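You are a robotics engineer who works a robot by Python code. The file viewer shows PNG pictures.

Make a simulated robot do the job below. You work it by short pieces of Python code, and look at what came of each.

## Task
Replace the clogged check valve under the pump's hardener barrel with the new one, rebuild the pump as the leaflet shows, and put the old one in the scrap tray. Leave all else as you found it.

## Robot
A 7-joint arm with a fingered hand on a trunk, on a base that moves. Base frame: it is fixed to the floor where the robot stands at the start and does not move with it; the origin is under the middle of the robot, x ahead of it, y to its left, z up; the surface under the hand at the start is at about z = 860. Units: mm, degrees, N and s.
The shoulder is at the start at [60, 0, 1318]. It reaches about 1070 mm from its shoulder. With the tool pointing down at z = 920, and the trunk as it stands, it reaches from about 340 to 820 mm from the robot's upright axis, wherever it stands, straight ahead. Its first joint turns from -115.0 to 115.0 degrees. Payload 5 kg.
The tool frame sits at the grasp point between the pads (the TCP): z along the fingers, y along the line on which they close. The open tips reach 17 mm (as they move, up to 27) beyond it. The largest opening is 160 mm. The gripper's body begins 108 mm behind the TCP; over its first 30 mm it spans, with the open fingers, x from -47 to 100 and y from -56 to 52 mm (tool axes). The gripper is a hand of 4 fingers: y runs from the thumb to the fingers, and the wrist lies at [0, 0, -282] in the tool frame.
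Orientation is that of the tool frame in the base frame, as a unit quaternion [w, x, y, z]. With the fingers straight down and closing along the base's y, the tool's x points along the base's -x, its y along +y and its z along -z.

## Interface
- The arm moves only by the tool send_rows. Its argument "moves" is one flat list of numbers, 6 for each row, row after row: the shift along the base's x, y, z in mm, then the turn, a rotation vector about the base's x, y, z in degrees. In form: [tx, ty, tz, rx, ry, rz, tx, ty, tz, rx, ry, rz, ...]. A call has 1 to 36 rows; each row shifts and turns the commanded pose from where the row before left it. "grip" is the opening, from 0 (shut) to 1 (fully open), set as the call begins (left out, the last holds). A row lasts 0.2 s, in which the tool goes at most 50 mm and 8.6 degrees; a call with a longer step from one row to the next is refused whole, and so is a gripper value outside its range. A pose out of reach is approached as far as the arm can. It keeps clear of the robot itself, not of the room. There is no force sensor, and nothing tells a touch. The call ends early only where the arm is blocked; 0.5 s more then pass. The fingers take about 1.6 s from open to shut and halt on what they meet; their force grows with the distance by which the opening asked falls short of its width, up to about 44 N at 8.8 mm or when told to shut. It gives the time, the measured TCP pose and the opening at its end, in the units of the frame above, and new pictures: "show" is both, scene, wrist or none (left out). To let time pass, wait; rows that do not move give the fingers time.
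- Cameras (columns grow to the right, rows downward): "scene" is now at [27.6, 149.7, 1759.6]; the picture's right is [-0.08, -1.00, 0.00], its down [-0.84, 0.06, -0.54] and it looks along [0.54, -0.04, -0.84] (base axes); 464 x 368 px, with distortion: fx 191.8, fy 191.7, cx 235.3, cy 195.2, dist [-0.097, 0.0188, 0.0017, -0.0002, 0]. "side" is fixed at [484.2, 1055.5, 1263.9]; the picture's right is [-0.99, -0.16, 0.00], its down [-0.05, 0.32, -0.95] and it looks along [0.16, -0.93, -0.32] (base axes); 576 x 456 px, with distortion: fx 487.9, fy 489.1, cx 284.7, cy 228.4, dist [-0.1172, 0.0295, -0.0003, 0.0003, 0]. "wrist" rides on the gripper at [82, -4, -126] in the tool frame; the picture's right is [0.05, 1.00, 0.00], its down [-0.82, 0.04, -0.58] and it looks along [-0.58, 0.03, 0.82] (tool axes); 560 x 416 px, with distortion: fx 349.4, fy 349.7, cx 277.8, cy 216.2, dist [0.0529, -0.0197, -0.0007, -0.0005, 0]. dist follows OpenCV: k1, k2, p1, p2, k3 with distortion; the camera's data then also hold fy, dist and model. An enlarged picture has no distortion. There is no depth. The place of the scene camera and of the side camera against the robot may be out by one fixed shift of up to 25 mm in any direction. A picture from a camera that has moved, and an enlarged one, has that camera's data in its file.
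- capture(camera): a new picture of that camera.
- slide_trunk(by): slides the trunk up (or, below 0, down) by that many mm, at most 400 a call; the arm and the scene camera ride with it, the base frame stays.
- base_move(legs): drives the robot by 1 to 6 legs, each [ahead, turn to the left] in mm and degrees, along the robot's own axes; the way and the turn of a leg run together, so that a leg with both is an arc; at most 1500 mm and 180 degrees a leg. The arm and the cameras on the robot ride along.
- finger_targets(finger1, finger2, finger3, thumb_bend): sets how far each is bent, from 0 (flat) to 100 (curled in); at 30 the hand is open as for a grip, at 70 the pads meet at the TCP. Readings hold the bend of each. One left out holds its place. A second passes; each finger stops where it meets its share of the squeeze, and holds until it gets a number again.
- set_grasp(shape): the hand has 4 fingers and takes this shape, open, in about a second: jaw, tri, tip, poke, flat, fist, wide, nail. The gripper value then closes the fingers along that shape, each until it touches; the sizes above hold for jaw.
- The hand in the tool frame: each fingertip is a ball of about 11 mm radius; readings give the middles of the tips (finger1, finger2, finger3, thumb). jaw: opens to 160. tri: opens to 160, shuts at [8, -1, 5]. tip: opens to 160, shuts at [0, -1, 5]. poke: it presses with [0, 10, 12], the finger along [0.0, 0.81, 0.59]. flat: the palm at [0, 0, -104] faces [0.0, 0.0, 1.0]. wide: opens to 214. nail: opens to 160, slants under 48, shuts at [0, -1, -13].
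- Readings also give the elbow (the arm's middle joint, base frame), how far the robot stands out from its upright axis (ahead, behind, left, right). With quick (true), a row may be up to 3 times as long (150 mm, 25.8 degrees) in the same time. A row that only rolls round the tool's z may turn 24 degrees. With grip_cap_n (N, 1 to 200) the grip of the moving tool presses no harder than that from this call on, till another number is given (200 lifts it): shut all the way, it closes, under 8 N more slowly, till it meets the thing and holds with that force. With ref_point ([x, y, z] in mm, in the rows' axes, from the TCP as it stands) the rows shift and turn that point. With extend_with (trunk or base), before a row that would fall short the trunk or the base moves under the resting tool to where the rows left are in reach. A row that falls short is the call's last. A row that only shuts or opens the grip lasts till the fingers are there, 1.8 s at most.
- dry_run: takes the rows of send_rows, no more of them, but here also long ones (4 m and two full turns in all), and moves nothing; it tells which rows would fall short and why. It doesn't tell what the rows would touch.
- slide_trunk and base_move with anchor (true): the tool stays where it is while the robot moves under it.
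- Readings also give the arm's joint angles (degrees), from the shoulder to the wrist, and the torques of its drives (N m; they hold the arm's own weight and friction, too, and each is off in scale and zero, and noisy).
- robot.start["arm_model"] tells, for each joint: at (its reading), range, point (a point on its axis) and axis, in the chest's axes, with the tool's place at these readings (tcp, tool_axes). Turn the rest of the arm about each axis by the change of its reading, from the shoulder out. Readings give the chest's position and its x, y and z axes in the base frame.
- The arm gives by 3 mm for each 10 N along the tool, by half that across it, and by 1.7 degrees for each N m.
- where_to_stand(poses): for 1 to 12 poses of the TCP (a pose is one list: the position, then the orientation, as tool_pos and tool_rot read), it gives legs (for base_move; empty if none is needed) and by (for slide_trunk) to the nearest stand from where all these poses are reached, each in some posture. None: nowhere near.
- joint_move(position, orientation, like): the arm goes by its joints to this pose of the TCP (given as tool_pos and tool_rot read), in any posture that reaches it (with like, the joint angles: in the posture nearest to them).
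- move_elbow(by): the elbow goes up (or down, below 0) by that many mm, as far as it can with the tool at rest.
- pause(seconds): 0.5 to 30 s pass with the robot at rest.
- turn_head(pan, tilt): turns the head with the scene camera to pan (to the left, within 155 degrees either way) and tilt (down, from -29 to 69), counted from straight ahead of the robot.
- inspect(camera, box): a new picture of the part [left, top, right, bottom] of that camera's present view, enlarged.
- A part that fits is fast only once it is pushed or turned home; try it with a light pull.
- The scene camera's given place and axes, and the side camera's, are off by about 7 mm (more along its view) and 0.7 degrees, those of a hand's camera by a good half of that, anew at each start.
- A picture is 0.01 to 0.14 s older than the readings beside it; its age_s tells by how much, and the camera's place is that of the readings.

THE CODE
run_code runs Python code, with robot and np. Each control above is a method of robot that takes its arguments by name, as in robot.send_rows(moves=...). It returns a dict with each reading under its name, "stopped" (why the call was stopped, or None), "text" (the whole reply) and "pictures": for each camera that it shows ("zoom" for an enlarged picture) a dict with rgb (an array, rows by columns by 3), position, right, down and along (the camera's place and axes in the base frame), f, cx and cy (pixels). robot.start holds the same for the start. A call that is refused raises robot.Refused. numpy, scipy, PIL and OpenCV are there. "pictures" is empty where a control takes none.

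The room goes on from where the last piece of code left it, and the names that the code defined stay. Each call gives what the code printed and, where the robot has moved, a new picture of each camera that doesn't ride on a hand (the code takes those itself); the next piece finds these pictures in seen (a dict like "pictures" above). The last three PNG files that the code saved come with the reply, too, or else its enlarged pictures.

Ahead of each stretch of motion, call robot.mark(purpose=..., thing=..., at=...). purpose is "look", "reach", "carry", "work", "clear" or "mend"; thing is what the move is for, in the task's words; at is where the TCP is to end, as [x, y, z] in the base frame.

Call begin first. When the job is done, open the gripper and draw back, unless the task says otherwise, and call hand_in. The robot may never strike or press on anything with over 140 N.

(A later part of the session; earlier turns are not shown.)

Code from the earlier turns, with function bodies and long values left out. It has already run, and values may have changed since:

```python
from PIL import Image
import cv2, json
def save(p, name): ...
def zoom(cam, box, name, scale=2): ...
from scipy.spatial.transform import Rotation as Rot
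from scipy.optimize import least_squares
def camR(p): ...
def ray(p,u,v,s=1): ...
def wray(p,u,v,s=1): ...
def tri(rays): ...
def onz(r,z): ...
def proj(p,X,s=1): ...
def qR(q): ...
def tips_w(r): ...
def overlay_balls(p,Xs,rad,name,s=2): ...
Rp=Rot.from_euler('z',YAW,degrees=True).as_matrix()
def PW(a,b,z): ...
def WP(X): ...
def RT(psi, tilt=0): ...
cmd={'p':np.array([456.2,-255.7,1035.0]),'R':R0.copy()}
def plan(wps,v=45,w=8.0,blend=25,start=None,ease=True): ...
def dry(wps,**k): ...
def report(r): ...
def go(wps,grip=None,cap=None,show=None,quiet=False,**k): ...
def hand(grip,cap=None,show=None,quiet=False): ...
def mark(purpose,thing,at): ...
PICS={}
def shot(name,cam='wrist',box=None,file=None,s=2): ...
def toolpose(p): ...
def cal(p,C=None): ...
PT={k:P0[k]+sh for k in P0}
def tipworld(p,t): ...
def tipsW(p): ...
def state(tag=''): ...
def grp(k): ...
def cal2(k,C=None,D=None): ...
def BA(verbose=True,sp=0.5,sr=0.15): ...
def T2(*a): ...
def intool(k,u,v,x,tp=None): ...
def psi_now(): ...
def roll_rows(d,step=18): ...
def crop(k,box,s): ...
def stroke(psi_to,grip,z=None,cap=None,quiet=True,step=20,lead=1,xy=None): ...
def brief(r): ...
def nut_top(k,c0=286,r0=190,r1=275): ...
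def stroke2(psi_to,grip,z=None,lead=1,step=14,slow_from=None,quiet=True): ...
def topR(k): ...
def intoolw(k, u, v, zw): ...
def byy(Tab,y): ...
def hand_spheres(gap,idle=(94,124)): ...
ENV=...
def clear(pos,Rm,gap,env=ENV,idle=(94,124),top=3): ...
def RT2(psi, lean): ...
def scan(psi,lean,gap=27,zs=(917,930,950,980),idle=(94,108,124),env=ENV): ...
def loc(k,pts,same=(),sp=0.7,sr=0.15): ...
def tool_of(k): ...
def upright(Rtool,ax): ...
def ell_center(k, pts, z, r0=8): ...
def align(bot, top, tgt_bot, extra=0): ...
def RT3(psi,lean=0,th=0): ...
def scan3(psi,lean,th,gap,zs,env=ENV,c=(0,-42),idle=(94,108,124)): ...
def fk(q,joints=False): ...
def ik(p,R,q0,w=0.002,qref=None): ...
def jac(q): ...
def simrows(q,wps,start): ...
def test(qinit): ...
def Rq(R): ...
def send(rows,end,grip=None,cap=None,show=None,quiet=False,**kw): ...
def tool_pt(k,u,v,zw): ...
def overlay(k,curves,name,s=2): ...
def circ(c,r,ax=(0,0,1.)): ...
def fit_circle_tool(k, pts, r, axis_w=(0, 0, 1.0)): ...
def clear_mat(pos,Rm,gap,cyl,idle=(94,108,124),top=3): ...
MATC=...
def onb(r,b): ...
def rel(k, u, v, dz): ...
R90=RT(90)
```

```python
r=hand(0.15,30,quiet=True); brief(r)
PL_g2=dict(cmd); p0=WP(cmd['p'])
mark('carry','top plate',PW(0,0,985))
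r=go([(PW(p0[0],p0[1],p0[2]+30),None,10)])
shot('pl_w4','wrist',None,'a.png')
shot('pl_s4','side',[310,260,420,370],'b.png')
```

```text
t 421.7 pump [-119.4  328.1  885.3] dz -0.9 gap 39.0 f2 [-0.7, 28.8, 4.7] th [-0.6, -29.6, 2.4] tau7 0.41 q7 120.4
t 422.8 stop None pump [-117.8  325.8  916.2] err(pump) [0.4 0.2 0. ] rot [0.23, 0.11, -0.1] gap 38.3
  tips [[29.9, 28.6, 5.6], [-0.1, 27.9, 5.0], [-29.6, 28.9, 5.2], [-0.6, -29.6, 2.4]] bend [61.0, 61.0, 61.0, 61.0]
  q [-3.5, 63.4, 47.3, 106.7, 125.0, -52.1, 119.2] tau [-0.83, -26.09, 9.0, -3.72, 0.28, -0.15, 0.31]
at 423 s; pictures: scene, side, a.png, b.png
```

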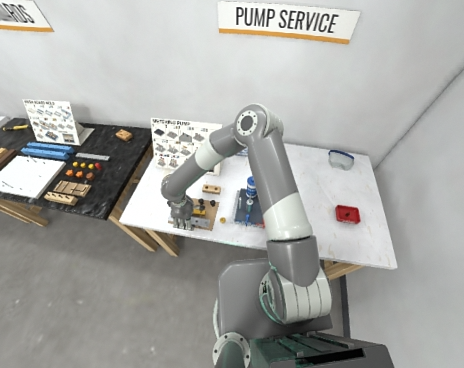

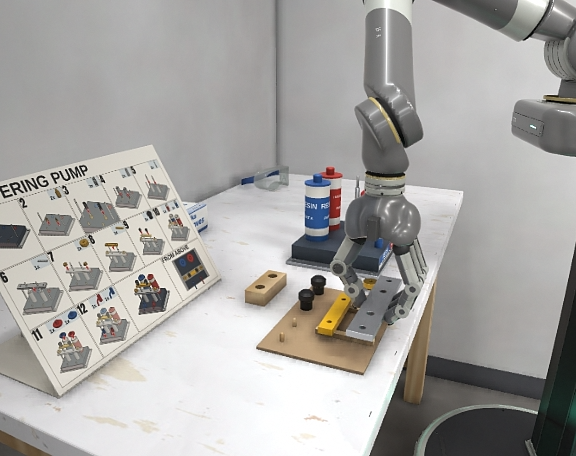

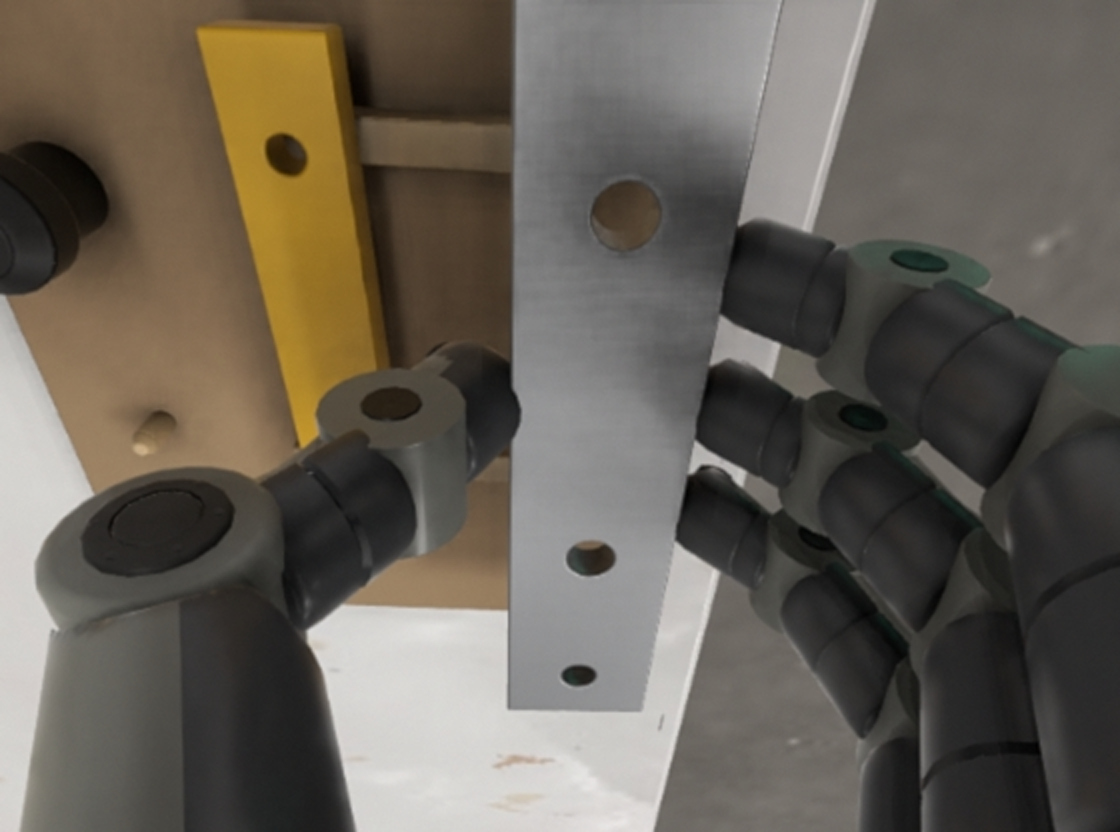

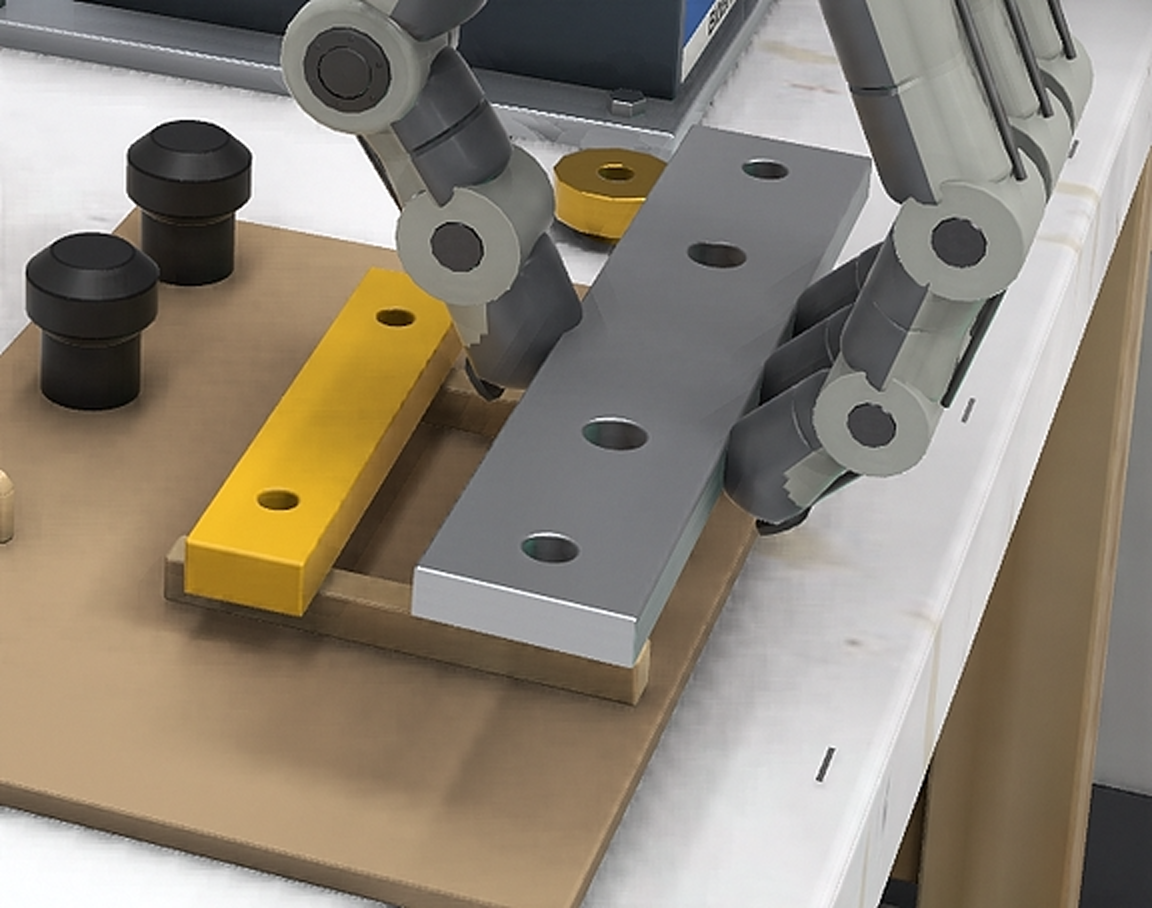

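```python
def plate_pts(W=19.8,L=104.5,T=9.0):
    return {'h1':(0,-88,0),'h2':(0,-42,0),'h3':(0,42,0),'h4':(0,88,0),'BR':(W,-L,0),'FR':(-W,-L,0),'BL':(W,L,0),'FL':(-W,L,0),'BLb':(W,L,-T),'FLb':(-W,L,-T),'FRb':(-W,-L,-T)}
def fit_body(obs,model,x0,fix=None,quiet=False):
    def pose(x): return PW(*x[:3]), Rp@Rot.from_euler('xyz',x[3:6],degrees=True).as_matrix()
    def res(x):
        c,Rb=pose(x); M=model(*x[6:]) if callable(model) else model; out=[]
        for k,n,u,v in obs:
            q=cal2(k); X=c+Rb@np.array(M[n],float); cc=camR(q)@(X-q['position']); out+=list(cc[:2]-ray(PICS[k],u,v,2)[:2]*cc[2])
        if fix: out+=[(x[i]-v_)*w_ for i,v_,w_ in fix]
        return out
    s=least_squares(res,np.array(x0,float))
    if not quiet: print('fit',np.round(s.x,2).tolist(),'rms',round(float(np.sqrt(np.mean(s.fun**2))),2),'max',round(float(np.abs(s.fun).max()),2))
    return s.x,pose(s.x)
obs0=[('pl_s2',n,u,v) for n,u,v in [('h1',742,294),('h2',702,365),('h3',619,515),('h4',566,610),('BR',687,258),('BL',463,628),('FL',632,667),('BLb',461,665),('FLb',629,704)]]
x0,_=fit_body(obs0,plate_pts,[-117,326,885,0,0,0,19.8,104.5,9])
x0,_=fit_body(obs0,plate_pts,[-117,326,885,0,0,0,19.8,104.5,9],fix=[(3,0,10),(4,0,10)])
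PM=plate_pts(*x0[6:])
PT['ykR_m']=PW(-51.6,284.3,887.3)
loc('pl_w4',[('pegR',146,442)])
obs=[('pl_s4',n,u,v) for n,u,v in [('h1',764,169),('h2',716,255),('h3',615,433),('h4',550,547),('BR',694,125),('FR',870,157),('BL',415,567),('FL',636,620),('BLb',412,613),('FLb',633,667)]]
x1,_=fit_body(obs,PM,[-117,326,915,0,0,0])
obsw=[('pl_w4',n,u,v) for n,u,v in [('h2',626,215),('h3',590,558),('h4',578,675),('BL',507,709),('FL',643,711)]]
x2,(c2,Rb2)=fit_body(obs+obsw,PM,[-117,326,915,0,0,0])
tp,Rm=tool_of('pl_w4'); print(WP(tp),np.round(Rp.T@np.degrees(Rot.from_matrix(Rm@R90.T).as_rotvec()),2))
print('in tool',Rm.T@(c2-tp))
```

```text
fit [-118.1, 332.36, 889.39, 0.49, 0.47, -0.18, 19.25, 104.45, 9.48] rms 0.06 max 0.13
fit [-115.85, 321.95, 883.42, 0.0, 0.0, -0.38, 19.57, 104.39, 9.77] rms 0.11 max 0.22
loc pl_w4 [1.62, 1.28, 2.13] [0.11, -0.25, 0.07] res [-0.22, 0.28]
fit [-118.17, 324.14, 915.28, 0.49, -1.16, 0.15] rms 0.18 max 0.36
fit [-118.07, 326.51, 916.46, 0.53, -0.86, 0.04] rms 0.72 max 1.62
[-115.3  327.8  916.4] [ 0.1 -0.1 -0.1]
in tool [ 1.3  2.7 -0.1]
at 423 s; pictures: none, as the robot has not moved
```

```python
def box_clear(c,Rb,W,L,T,env):
    # least distance from sample points of a plate (top centre c) to upright cylinders
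    g=np.array([(x,y,z) for x in np.linspace(-W,W,5) for y in np.linspace(-L,L,43) for z in (0,-T)])
    C=np.array([WP(c+Rb@q) for q in g]); out=[]
    for k,(a,b,r_,z0,z1) in env.items():
        dr=np.hypot(C[:,0]-a,C[:,1]-b)-r_; dz=np.maximum(z0-C[:,2],C[:,2]-z1)
        d=np.where((dr>0)&(dz>0),np.hypot(dr,dz),np.maximum(dr,dz)); out.append((round(float(d.min()),1),k))
    return min(out)
Rpl=Rp@Rot.from_euler('xyz',[-0.4,0.8,0],degrees=True).as_matrix()@Rp.T@R90
p0=WP(cmd['p'])
wps=[(PW(p0[0],p0[1]-3,960),None,26),(PW(-85,215,1085),R90,40),(PW(-12,40,1100),Rpl,40),(PW(0.8,-0.8,1090),Rpl,26),(PW(0.8,-0.8,1068),Rpl,14)]
Q=simrows(r['joint angles'],wps,dict(cmd)); print(len(Q),Q.min(0).round(),Q.max(0).round(),Q[-1].round())
rows,_=plan(wps,blend=30); p,R=cmd['p'].copy(),cmd['R'].copy()
for r_ in rows:
    p=p+r_[:3]; R=Rot.from_rotvec(np.radians(r_[3:])).as_matrix()@R
    print(np.round(WP(p)),box_clear(p,R@R90.T@Rp,20,105,10,{**ENV,**MATC}),clear(WP(p),R,38,ENV,idle=(29,),top=1))
```

```text
15 [ -3.  41.  48. 107. 127. -63.  77.] [ 58.  62.  71. 126. 145. -53. 119.] [ 57.  45.  68. 126. 139. -61.  78.]
[-118.  325.  930.] (97.3, 'knobL') [(171.7, 'tieL', 'cam')]
[-117.  320.  957.] (105.0, 'knobL') [(177.9, 'tieL', 'cam')]
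[-111.  301.  986.] (116.3, 'knobL') [(177.5, 'tieL', 'cam')]
[-104.  276. 1014.] (113.9, 'tieL') [(174.9, 'pinL', 'cam')]
[ -96.  251. 1043.] (97.5, 'tieL') [(161.0, 'tieL', 'th')]
[ -88.  226. 1071.] (94.2, 'tieL') [(148.0, 'tieL', 'th')]
[ -76.  193. 1087.] (72.0, 'pinL') [(125.9, 'tieL', 'th')]
[ -61.  157. 1090.] (47.3, 'pinL') [(100.0, 'tieL', 'th')]
[ -46.  122. 1093.] (38.5, 'pinL') [(73.2, 'pinL', 'th')]
[ -31.   86. 1096.] (35.6, 'pinL') [(44.7, 'pinL', 'th')]
[ -17.   51. 1098.] (36.7, 'pinR') [(32.9, 'pinL', 'th')]
[  -7.   23. 1096.] (34.1, 'pinR') [(36.1, 'pinL', 'th')]
[  -1.    3. 1088.] (26.1, 'pinR') [(29.5, 'pinL', 'idle')]
[   1.   -1. 1074.] (12.4, 'pinR') [(20.4, 'pinL', 'idle')]
[   1.   -1. 1068.] (6.3, 'pinR') [(17.4, 'pinL', 'idle')]
at 423 s; pictures: none, as the robot has not moved
```

```python
r=go(wps,blend=30)
shot('pl_w5','wrist',None,'a.png')
shot('pl_s5','side',[315,140,405,212],'b.png')
shot('pl_w5z','wrist',[220,60,400,400],'c.png')
```

```text
t 426.2 stop None pump [  -0.6    1.7 1068.2] err(pump) [-1.4  2.5  0.2] rot [0.17, 0.4, 0.05] gap 37.9
  tips [[29.9, 28.6, 5.6], [-0.1, 27.9, 5.0], [-30.8, 28.2, 5.8], [-0.6, -29.6, 2.4]] bend [61.0, 61.0, 61.0, 61.0]
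  q [57.0, 45.9, 68.4, 125.4, 139.4, -61.5, 78.7] tau [-0.61, -18.86, 8.24, -5.49, 0.09, -0.09, 0.45]
at 426 s; pictures: scene, side, a.png, b.png, c.png
```

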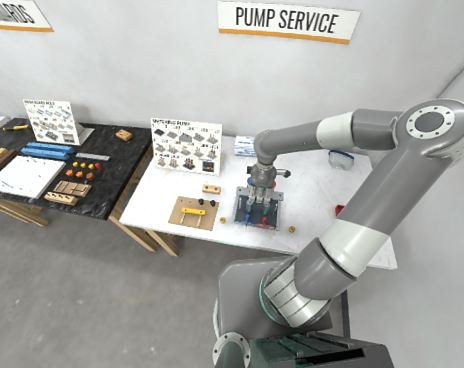

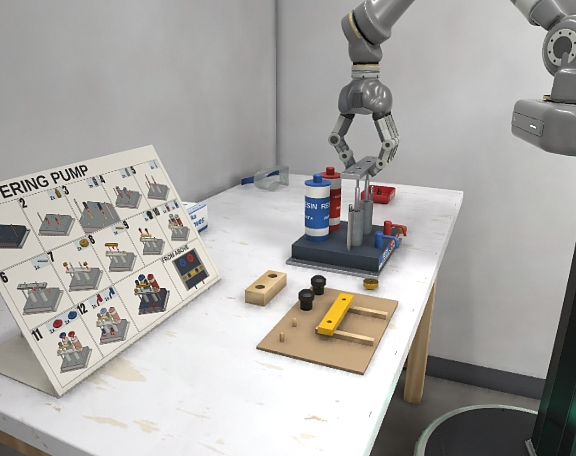

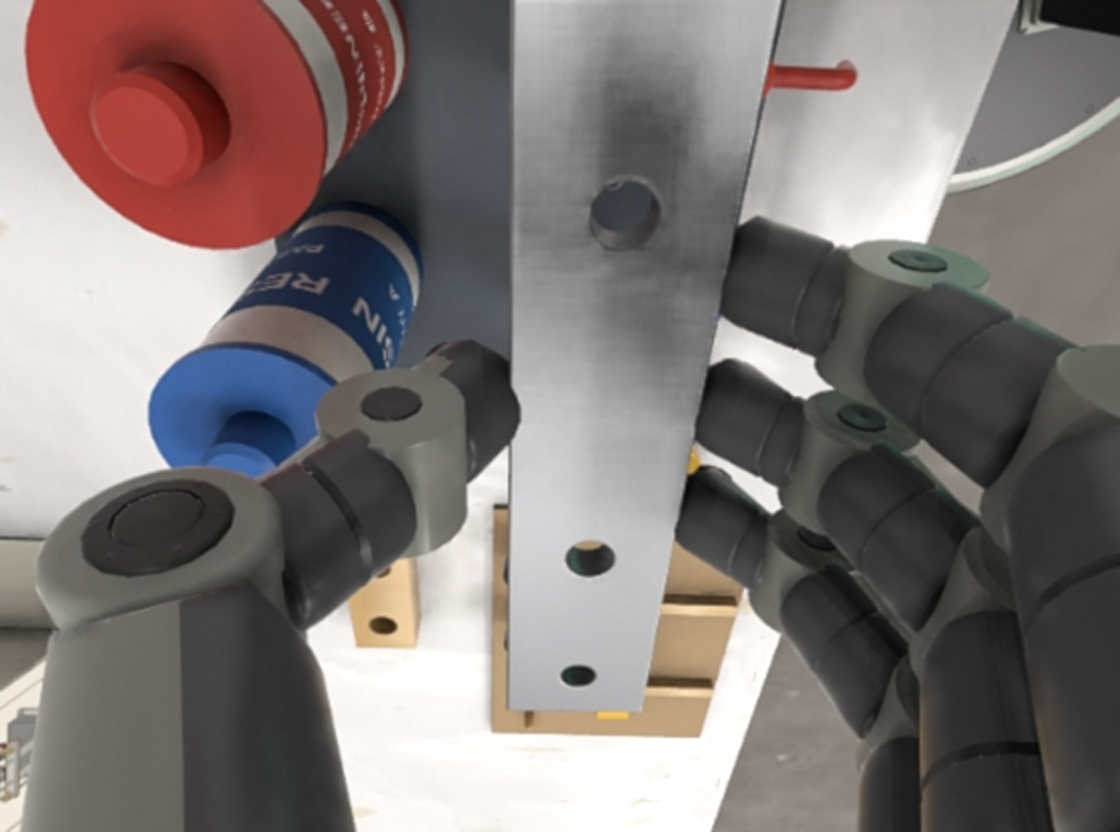

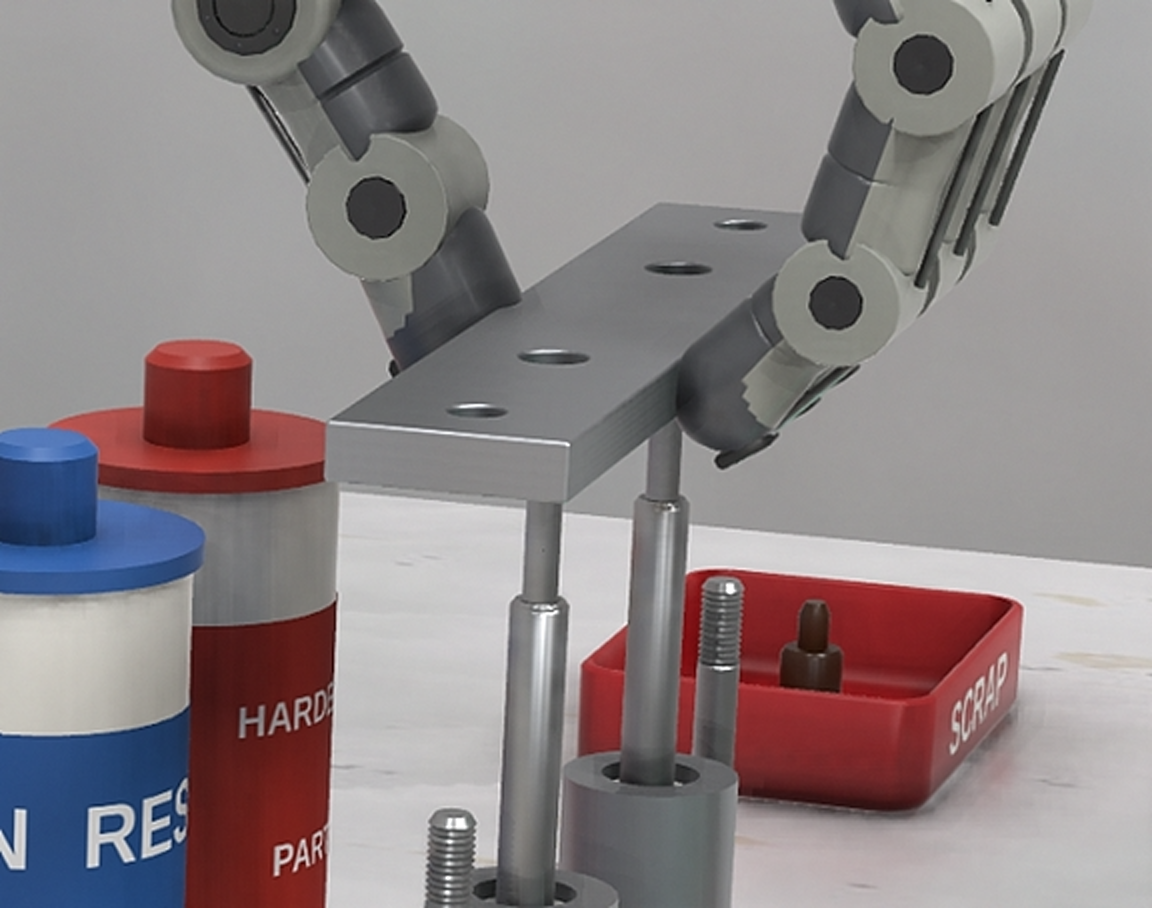

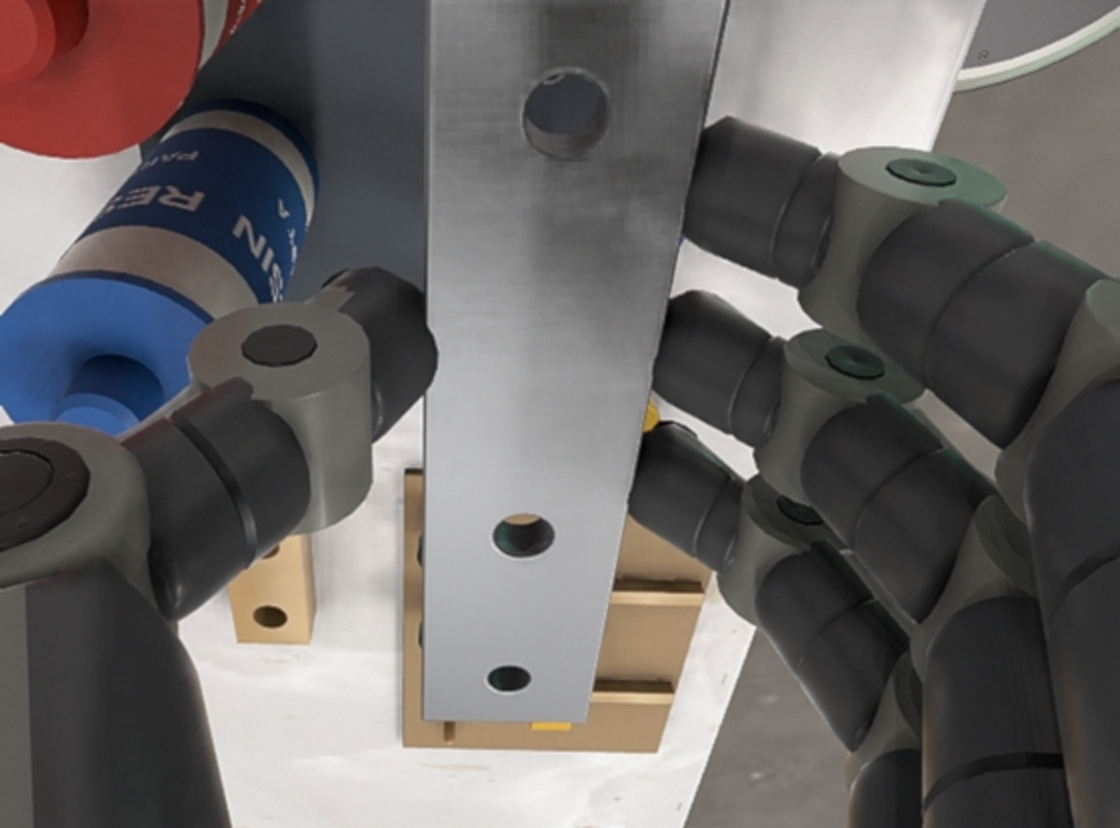

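```python
PT['barR1']=PW(0.3,-41.5,974.4)
loc('g_w7',[('spR',772,115),('barR1',429,250)])
X,e=T2(('g_w7',558,727),('g_s7',537,276)); print('pinR',WP(X),e); PT['pinR']=X
X,e=T2(('g_wf4',582,661),('g_s4',390,386)); print('pinL',WP(X),e); PT['pinL']=X
print('tie',WP(PT['nutR']),WP(PT['nutL']))
loc('pl_w5',[('lidR',140,132),('pinR',555,73,'pl_w5z'),('holeL',383,626)],same=['pl_w5z'])
obs=[('pl_s5',n,u,v) for n,u,v in [('h1',740,225),('h2',678,268),('h3',553,356),('h4',476,410),('BR',659,203),('BL',330,421),('FL',569,442),('BLb',328,481),('FLb',566,502)]]
obsw=[('pl_w5z',n,u,v) for n,u,v in [('h2',566,113),('h3',523,535),('h4',508,678),('BL',422,719),('FL',587,722)]]
x1,_=fit_body(obs,PM,[0,0,1068,0,0,0])
x1,_=fit_body(obsw,PM,[0,0,1068,0,0,0],fix=[(4,0,1)])
x2,(c2,Rb2)=fit_body(obs+obsw,PM,[0,0,1068,0,0,0])
for n in ('h1','h2','h3','h4'): print(n,WP(c2+Rb2@np.array(PM[n])))
print(WP(tool_of('pl_w5')[0]),WP(cmd['p']))
```

```text
loc g_w7 [0.98, 0.61, 0.04] [0.03, -0.05, -0.01] res [-0.04, 0.02, -0.08, 0.05]
pinR [   0.7  -40.1 1051.8] [0.2, 0.2]
pinL [   0.3   41.3 1051.7] [0.0, 0.0]
tie [   0.2  -87.9 1000. ] [   0.6   87.6 1000.1]
loc pl_w5 [0.84, 0.72, -0.58] [0.09, -0.02, -0.18] res [0.2, -0.16, -0.24, 0.17, -0.07, 0.02]
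fit [2.15, -7.51, 1065.88, -0.1, 0.26, 0.41] rms 0.07 max 0.16
fit [-0.29, 2.76, 1067.2, -0.03, 0.03, 0.47] rms 0.12 max 0.3
fit [-0.31, 2.05, 1067.84, -0.02, 0.31, 0.5] rms 0.19 max 0.59
h1 [   0.5  -85.9 1067.9]
h2 [   0.1  -39.9 1067.9]
h3 [  -0.7   44.  1067.8]
h4 [  -1.1   90.  1067.8]
[   0.8    3.4 1066.8] [   0.8   -0.8 1068. ]
at 426 s; pictures: none, as the robot has not moved
```

```python
def corr(c,dpos,drot):
    # commanded pose after turning by drot (pump axes, degrees) about point c and shifting by dpos (pump axes)
    dR=Rot.from_rotvec(np.radians(Rp@np.array(drot,float))).as_matrix()
    return c+dR@(cmd['p']-c)+Rp@np.array(dpos,float), dR@cmd['R']
p1,R1=corr(c2,(0.9,-1.6,-3),(0,-0.2,-0.6))
r=go([(p1,R1,3),(p1-[0,0,25],R1,7)],blend=1.5,w=1)
shot('pl_w6','wrist',None)
shot('pl_s6','side',[315,150,405,222],'b.png')
shot('pl_w6z','wrist',[220,60,400,400],'a.png')
```

```text
t 427.8 stop None pump [   1.6   -0.9 1039.4] err(pump) [-0.1  1.5 -0.6] rot [0.15, 0.02, 0.08] gap 37.9
  tips [[29.9, 28.6, 5.6], [-0.1, 27.9, 5.0], [-30.8, 28.2, 5.8], [-0.6, -29.6, 2.4]] bend [61.0, 61.0, 61.0, 61.0]
  q [55.3, 48.3, 64.9, 125.9, 133.7, -58.6, 81.0] tau [-0.68, -19.56, 9.14, -3.73, 0.15, -0.07, 0.33]
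at 428 s; pictures: scene, side, b.png, a.png
```

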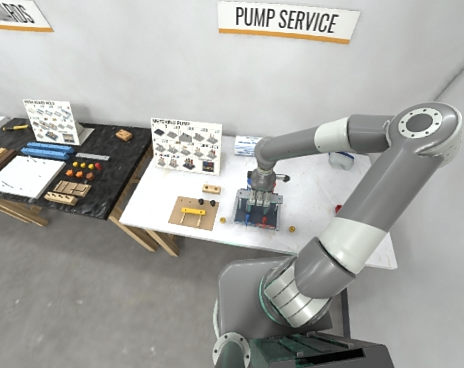

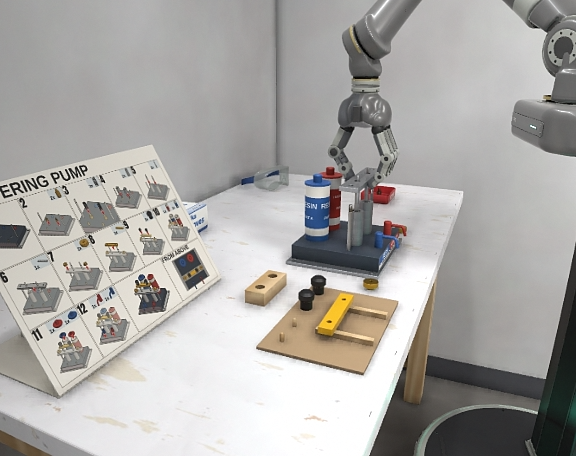

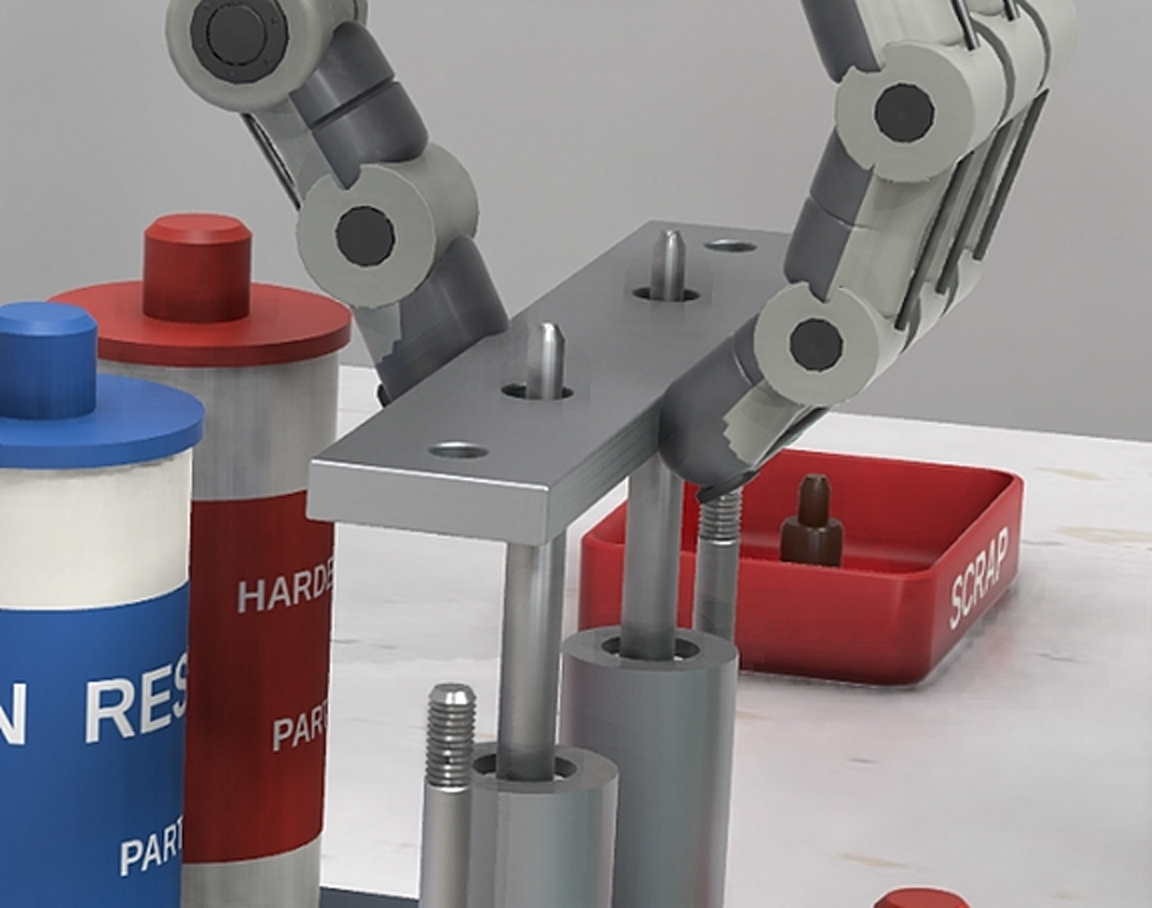

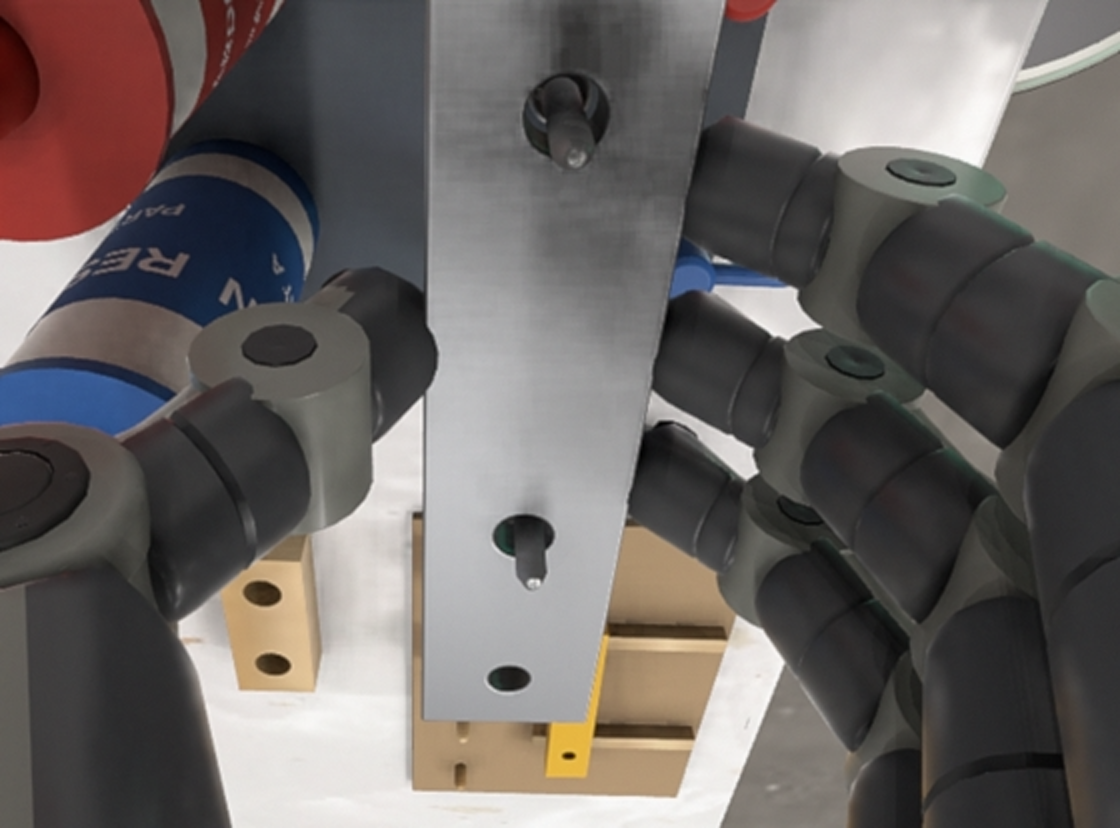

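```python
loc('pl_w6z',[('pinR',575,157),('pinL',533,583),('holeL',272,663),('holeR',261,593)],same=['pl_w6'])
obs=[('pl_s6',n,u,v) for n,u,v in [('h1',730,246),('h2',666,293),('h3',537,391),('h4',458,450),('BR',650,221),('BL',309,461),('FL',549,486),('BLb',307,519),('FLb',546,544)]]
obsw=[('pl_w6z',n,u,v) for n,u,v in [('h2',566,115),('h3',523,535),('h4',508,678),('BL',422,719),('FL',587,722)]]
x1,_=fit_body(obs,PM,[0,0,1040,0,0,0],fix=[(1,0.5,3)])
x2,(c2,Rb2)=fit_body(obs+obsw,PM,[0,0,1040,0,0,0])
for n in ('h1','h2','h3','h4'): print(n,WP(c2+Rb2@np.array(PM[n])))
print('side check of pins',onb(wray(cal2('pl_s6'),671,232,2),-40.1),onb(wray(cal2('pl_s6'),547,325,2),41.3),'tieL',onb(wray(cal2('pl_s6'),453,689,2),87.6))
print(WP(tool_of('pl_w6z')[0]),WP(cmd['p']))
for z in (1040,1020,1005,995,985):
    print(z,clear((1,0,z),R90,38,ENV,idle=(29,),top=3),clear((1,0,z),R90,46,ENV,idle=(33,),top=2))
```

```text
loc pl_w6z [-0.38, 1.67, -0.1] [0.04, 0.02, -0.07] res [0.26, 0.36, -0.27, -0.26, -0.14, 0.09, 0.2, -0.02]
fit [1.19, 0.5, 1040.08, 0.12, -0.01, 0.02] rms 0.1 max 0.2
fit [1.45, -0.53, 1039.81, 0.07, -0.07, 0.0] rms 0.16 max 0.52
h1 [   1.5  -88.5 1039.7]
h2 [   1.5  -42.5 1039.8]
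h3 [   1.4   41.5 1039.9]
h4 [   1.4   87.5 1039.9]
side check of pins [   0.6  -40.1 1051.5] [   0.3   41.3 1051.2] tieL [   0.4   87.6 1000.2]
[   2.5    0.3 1039.1] [   1.7   -2.4 1040. ]
1040 [(14.5, 'pinL', 'idle'), (14.8, 'rodL', 'idle'), (16.1, 'rodR', 'idle')] [(18.2, 'pinL', 'idle'), (18.3, 'rodL', 'idle')]
1020 [(13.5, 'rodL', 'idle'), (14.8, 'rodR', 'idle'), (17.1, 'pinL', 'idle')] [(17.2, 'lidB', 'th'), (17.2, 'lidR', 'th')]
1005 [(13.5, 'rodL', 'idle'), (14.0, 'lidB', 'th'), (14.0, 'lidR', 'th')] [(14.4, 'lidB', 'th'), (14.4, 'lidR', 'th')]
995 [(7.0, 'lidB', 'th'), (7.0, 'lidR', 'th'), (9.2, 'barR', 'idle')] [(6.6, 'lidB', 'th'), (6.6, 'lidR', 'th')]
985 [(2.6, 'lidB', 'th'), (2.6, 'lidR', 'th'), (4.1, 'barR', 'idle')] [(1.7, 'lidB', 'th'), (1.7, 'lidR', 'th')]
at 428 s; pictures: none, as the robot has not moved
```

```python
p1,R1=corr(c2,(-0.9,0.5,-2),(0,0,-0.1))
r=go([(p1,R1,2),(p1-[0,0,10],R1,3.5),(p1-[0,0,25],R1,6)],blend=1,w=1)
shot('pl_s7','side',[315,160,405,232],'b.png')
shot('pl_w7z','wrist',[220,60,400,400],'a.png')
```

```text
t 429.8 stop None pump [   1.8    0.3 1011.5] err(pump) [ 1.   2.2 -1.5] rot [0.15, 0.02, 0.18] gap 38.3
  tips [[29.9, 28.6, 5.6], [-0.1, 27.9, 5.0], [-30.8, 28.2, 5.8], [-0.6, -29.6, 2.4]] bend [61.0, 61.0, 61.0, 61.0]
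  q [52.5, 50.5, 60.8, 126.1, 128.8, -55.6, 83.0] tau [0.35, -20.94, 9.08, -3.42, 0.25, -0.13, 0.38]
at 430 s; pictures: scene, side, b.png, a.png
```

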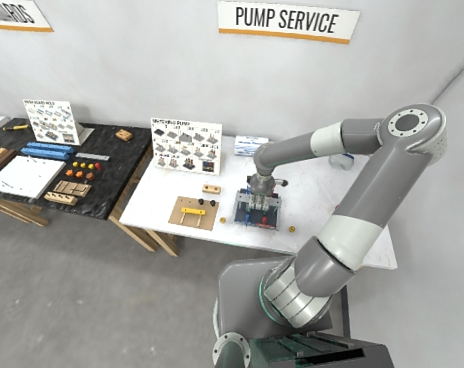

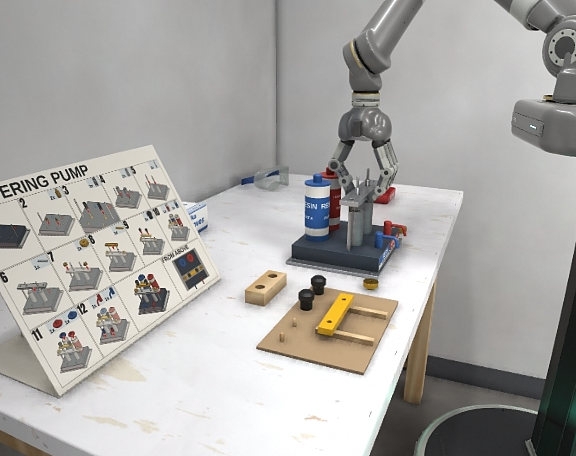

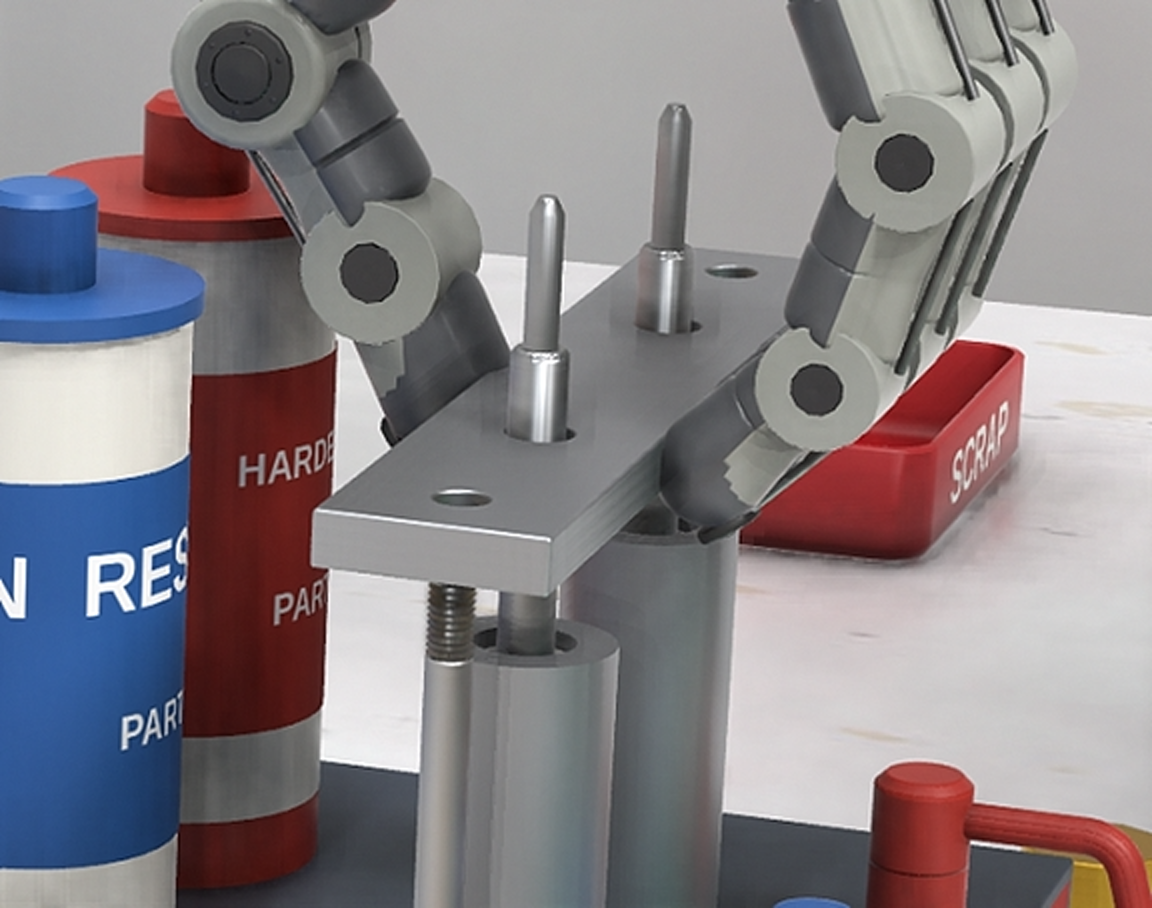

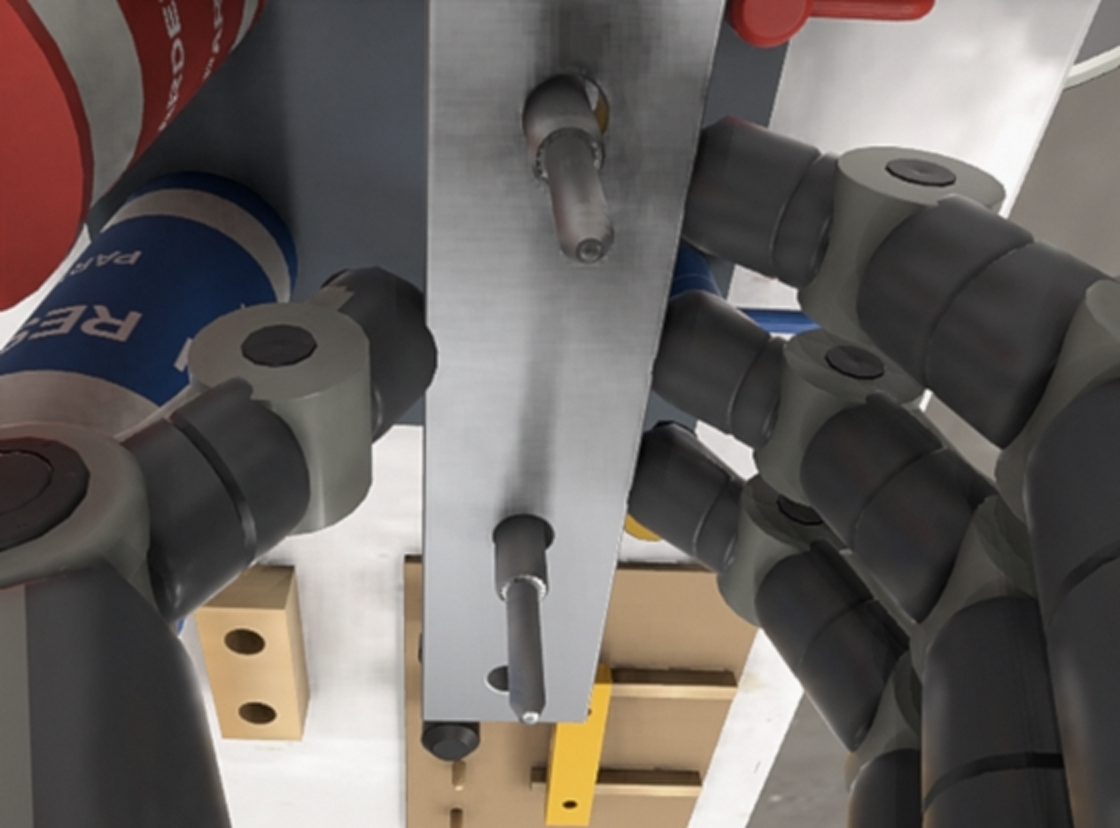

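```python
print('pins',onb(wray(cal2('pl_s7'),676,105,2),-40.3),onb(wray(cal2('pl_s7'),547,198,2),41.3))
loc('pl_w7z',[('pinL',530,717),('holeL',257,712),('holeR',244,641),('spR',771,0)])
obs=[('pl_s7',n,u,v) for n,u,v in [('h1',731,271),('h4',461,497),('BL',313,510),('FL',551,538),('BLb',311,567),('FLb',548,596)]]
obsw=[('pl_w7z',n,u,v) for n,u,v in [('h2',566,115),('h3',523,535),('BL',422,719),('FL',587,722)]]
x1,_=fit_body(obs,PM,[0,0,1012,0,0,0],fix=[(1,0.0,3)])
x2,(c2,Rb2)=fit_body(obs+obsw,PM,[0,0,1012,0,0,0])
for n in ('h1','h2','h3','h4'): print(n,WP(c2+Rb2@np.array(PM[n])))
print(WP(tool_of('pl_w7z')[0]),WP(cmd['p']))
X,e=T2(('pl_w7z',590,250),('pl_s7',676,105)); print('pinR now',WP(X),e)
print('tie R side', onb(wray(cal2('g_s4'),603,547,2),-87.9),'tie L',onb(wray(cal2('g_s4'),277,824,2),87.6))
```

```text
pins [  -0.1  -40.3 1051.7] [   0.5   41.3 1051.4]
loc pl_w7z [0.11, 1.9, -0.5] [0.23, 0.26, -0.2] res [-0.33, -0.31, -0.07, -0.08, 0.1, 0.18, 0.28, 0.37]
fit [-0.39, 0.0, 1011.29, 0.03, -0.26, -0.01] rms 0.12 max 0.2
fit [-0.71, 0.62, 1011.46, 0.02, -0.2, -0.08] rms 0.17 max 0.32
h1 [  -0.8  -87.4 1011.4]
h2 [  -0.8  -41.4 1011.4]
h3 [  -0.7   42.6 1011.5]
h4 [  -0.6   88.6 1011.5]
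[   0.2    1.2 1010.9] [   0.8   -1.9 1013. ]
pinR now [  -0.2  -40.4 1051.7] [0.1, 0.1]
tie R side [ -0.1 -87.9 999.7] tie L [   0.5   87.6 1000.4]
at 430 s; pictures: none, as the robot has not moved
```

```python
p1,R1=corr(c2,(0.7,-0.5,0),(0,0,-0.1))
r=go([(p1,R1,1),(p1-[0,0,8],R1,3),(p1-[0,0,22],R1,5),(p1-[0,0,27.6],R1,3)],blend=0.5,w=1)
shot('pl_s8','side',[315,165,405,237],'b.png')
shot('pl_w8','wrist',None,'a.png')
```

```text
t 431.7 stop None pump [  2.   -0.1 987.9] err(pump) [0.5 2.3 2.5] rot [0.58, -0.17, 0.12] gap 38.3
  tips [[29.9, 28.6, 5.6], [-0.1, 27.9, 5.0], [-30.8, 28.2, 5.8], [-0.6, -29.6, 2.4]] bend [61.0, 61.0, 62.0, 61.0]
  q [51.0, 53.3, 58.0, 125.6, 124.4, -53.9, 85.0] tau [-0.95, -18.66, 7.46, -2.59, 0.1, 0.13, 0.39]
at 432 s; pictures: scene, side, b.png, a.png
```

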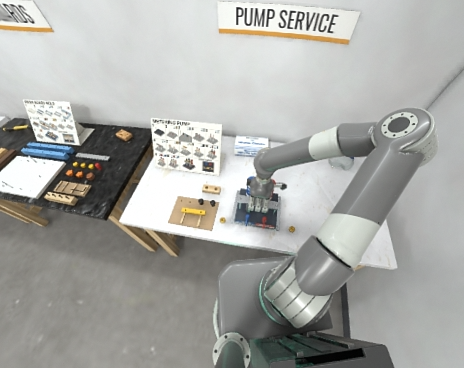

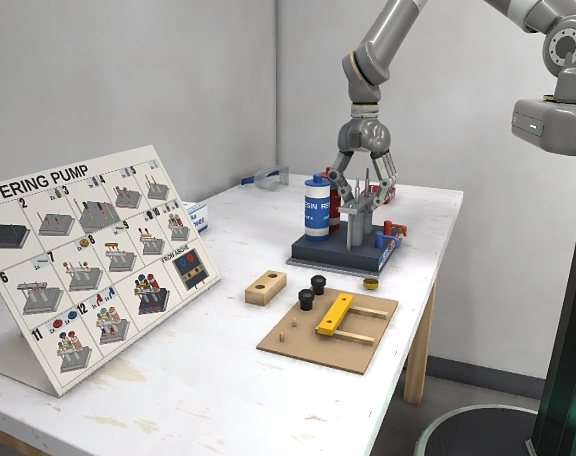

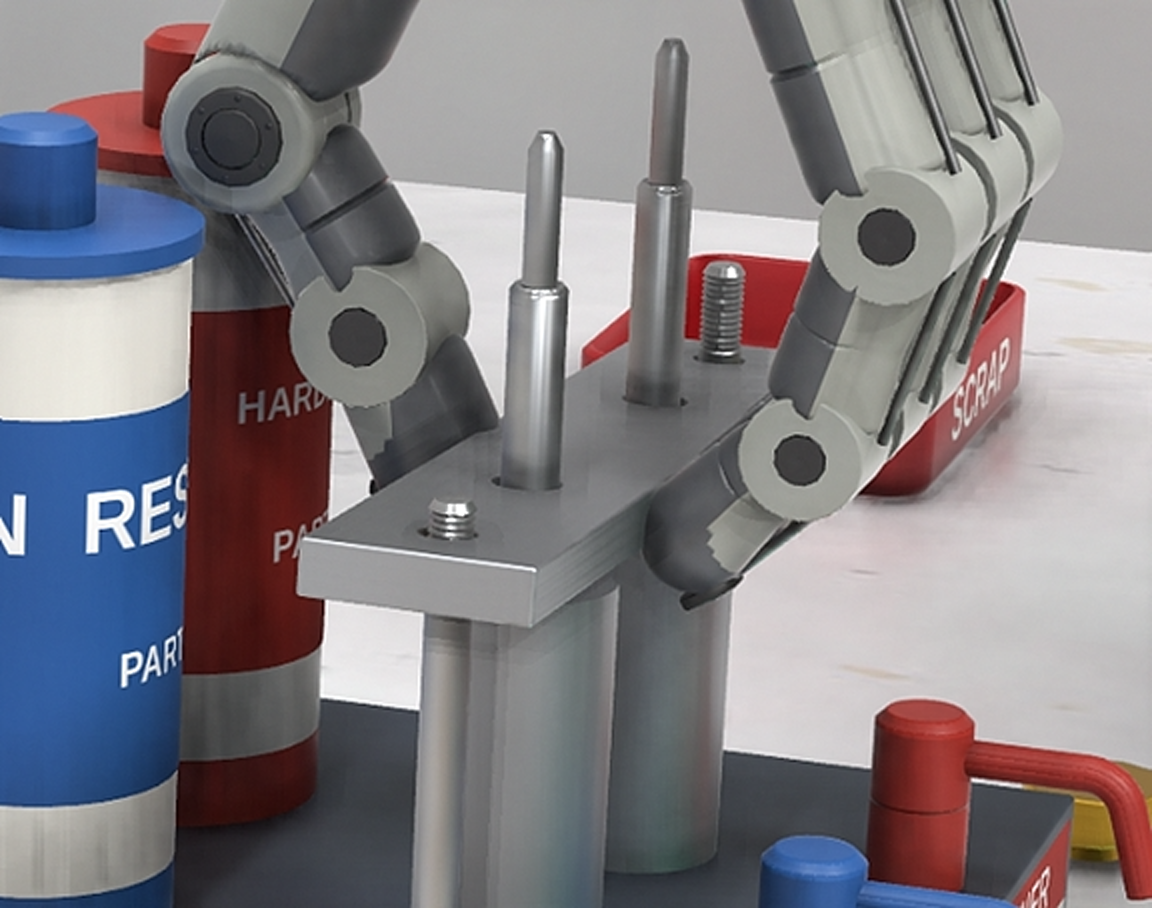

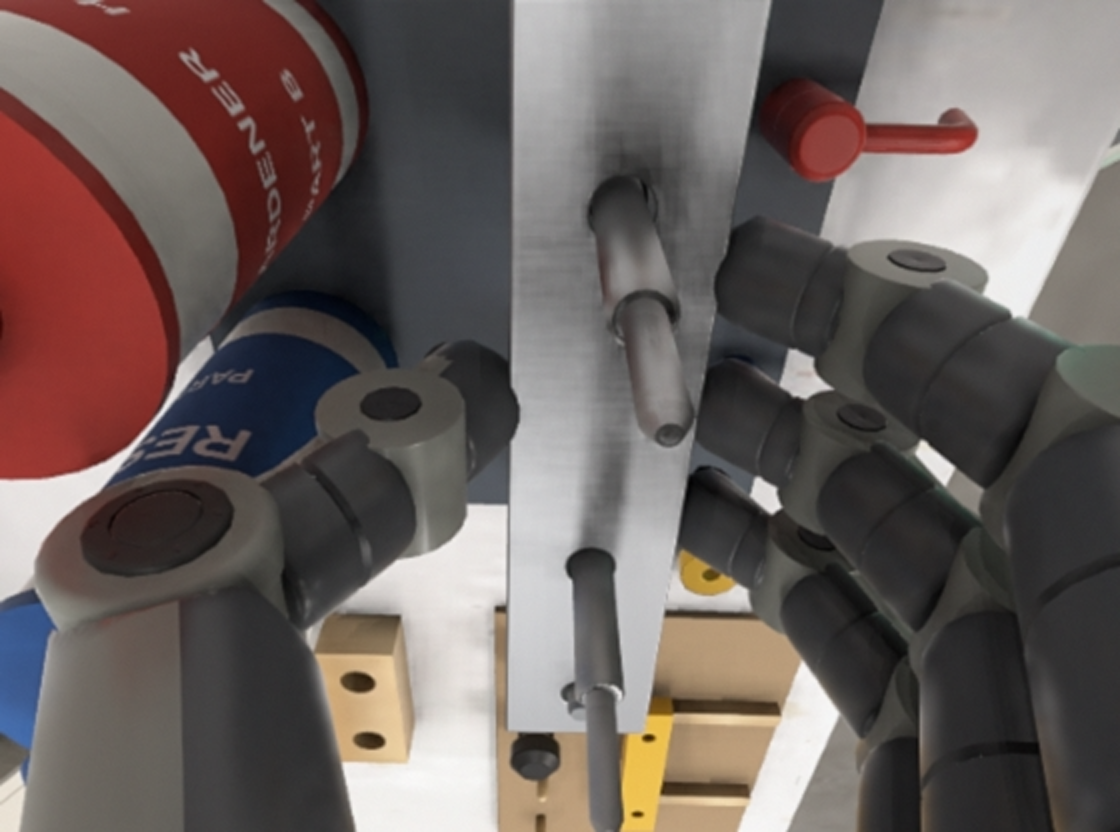

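```python
loc('pl_w8',[('holeL',368,740),('holeR',358,681),('spR',833,143)])
obs=[('pl_s8',n,u,v) for n,u,v in [('h1',719,358),('h2',655,401),('h3',528,482),('h4',449,531),('BL',300,538),('FL',536,568),('BLb',297,595),('FLb',532,627)]]
obsw=[('pl_w8',n,u,v) for n,u,v in [('h2',623,209),('h3',591,566),('BL',507,729),('FL',646,733)]]
x1,_=fit_body(obs,PM,[0,0,988,0,0,0],fix=[(1,0.0,3)])
x2,(c2,Rb2)=fit_body(obs+obsw,PM,[0,0,988,0,0,0])
for n in ('h1','h2','h3','h4'): print(n,WP(c2+Rb2@np.array(PM[n])))
print(WP(tool_of('pl_w8')[0]),WP(cmd['p']))
shot('pl_s8b','side',[335,190,385,230],'b.png')
shot('pl_sc8','scene',[230,180,290,228],'a.png')
```

```text
loc pl_w8 [0.29, 0.26, 0.44] [0.02, -0.06, 0.06] res [0.23, -0.26, -0.27, 0.33, 0.0, -0.02]
fit [0.57, 0.0, 988.26, 4.09, -0.48, -0.36] rms 0.17 max 0.31
fit [0.75, -0.46, 988.12, 4.02, -0.33, -0.31] rms 0.24 max 0.57
h1 [  0.3 -88.2 981.9]
h2 [  0.5 -42.4 985.2]
h3 [  1.   41.4 991.1]
h4 [  1.2  87.3 994.3]
[  2.    1.  987.1] [  1.5  -2.4 985.4]
at 432 s; pictures: b.png, a.png
```

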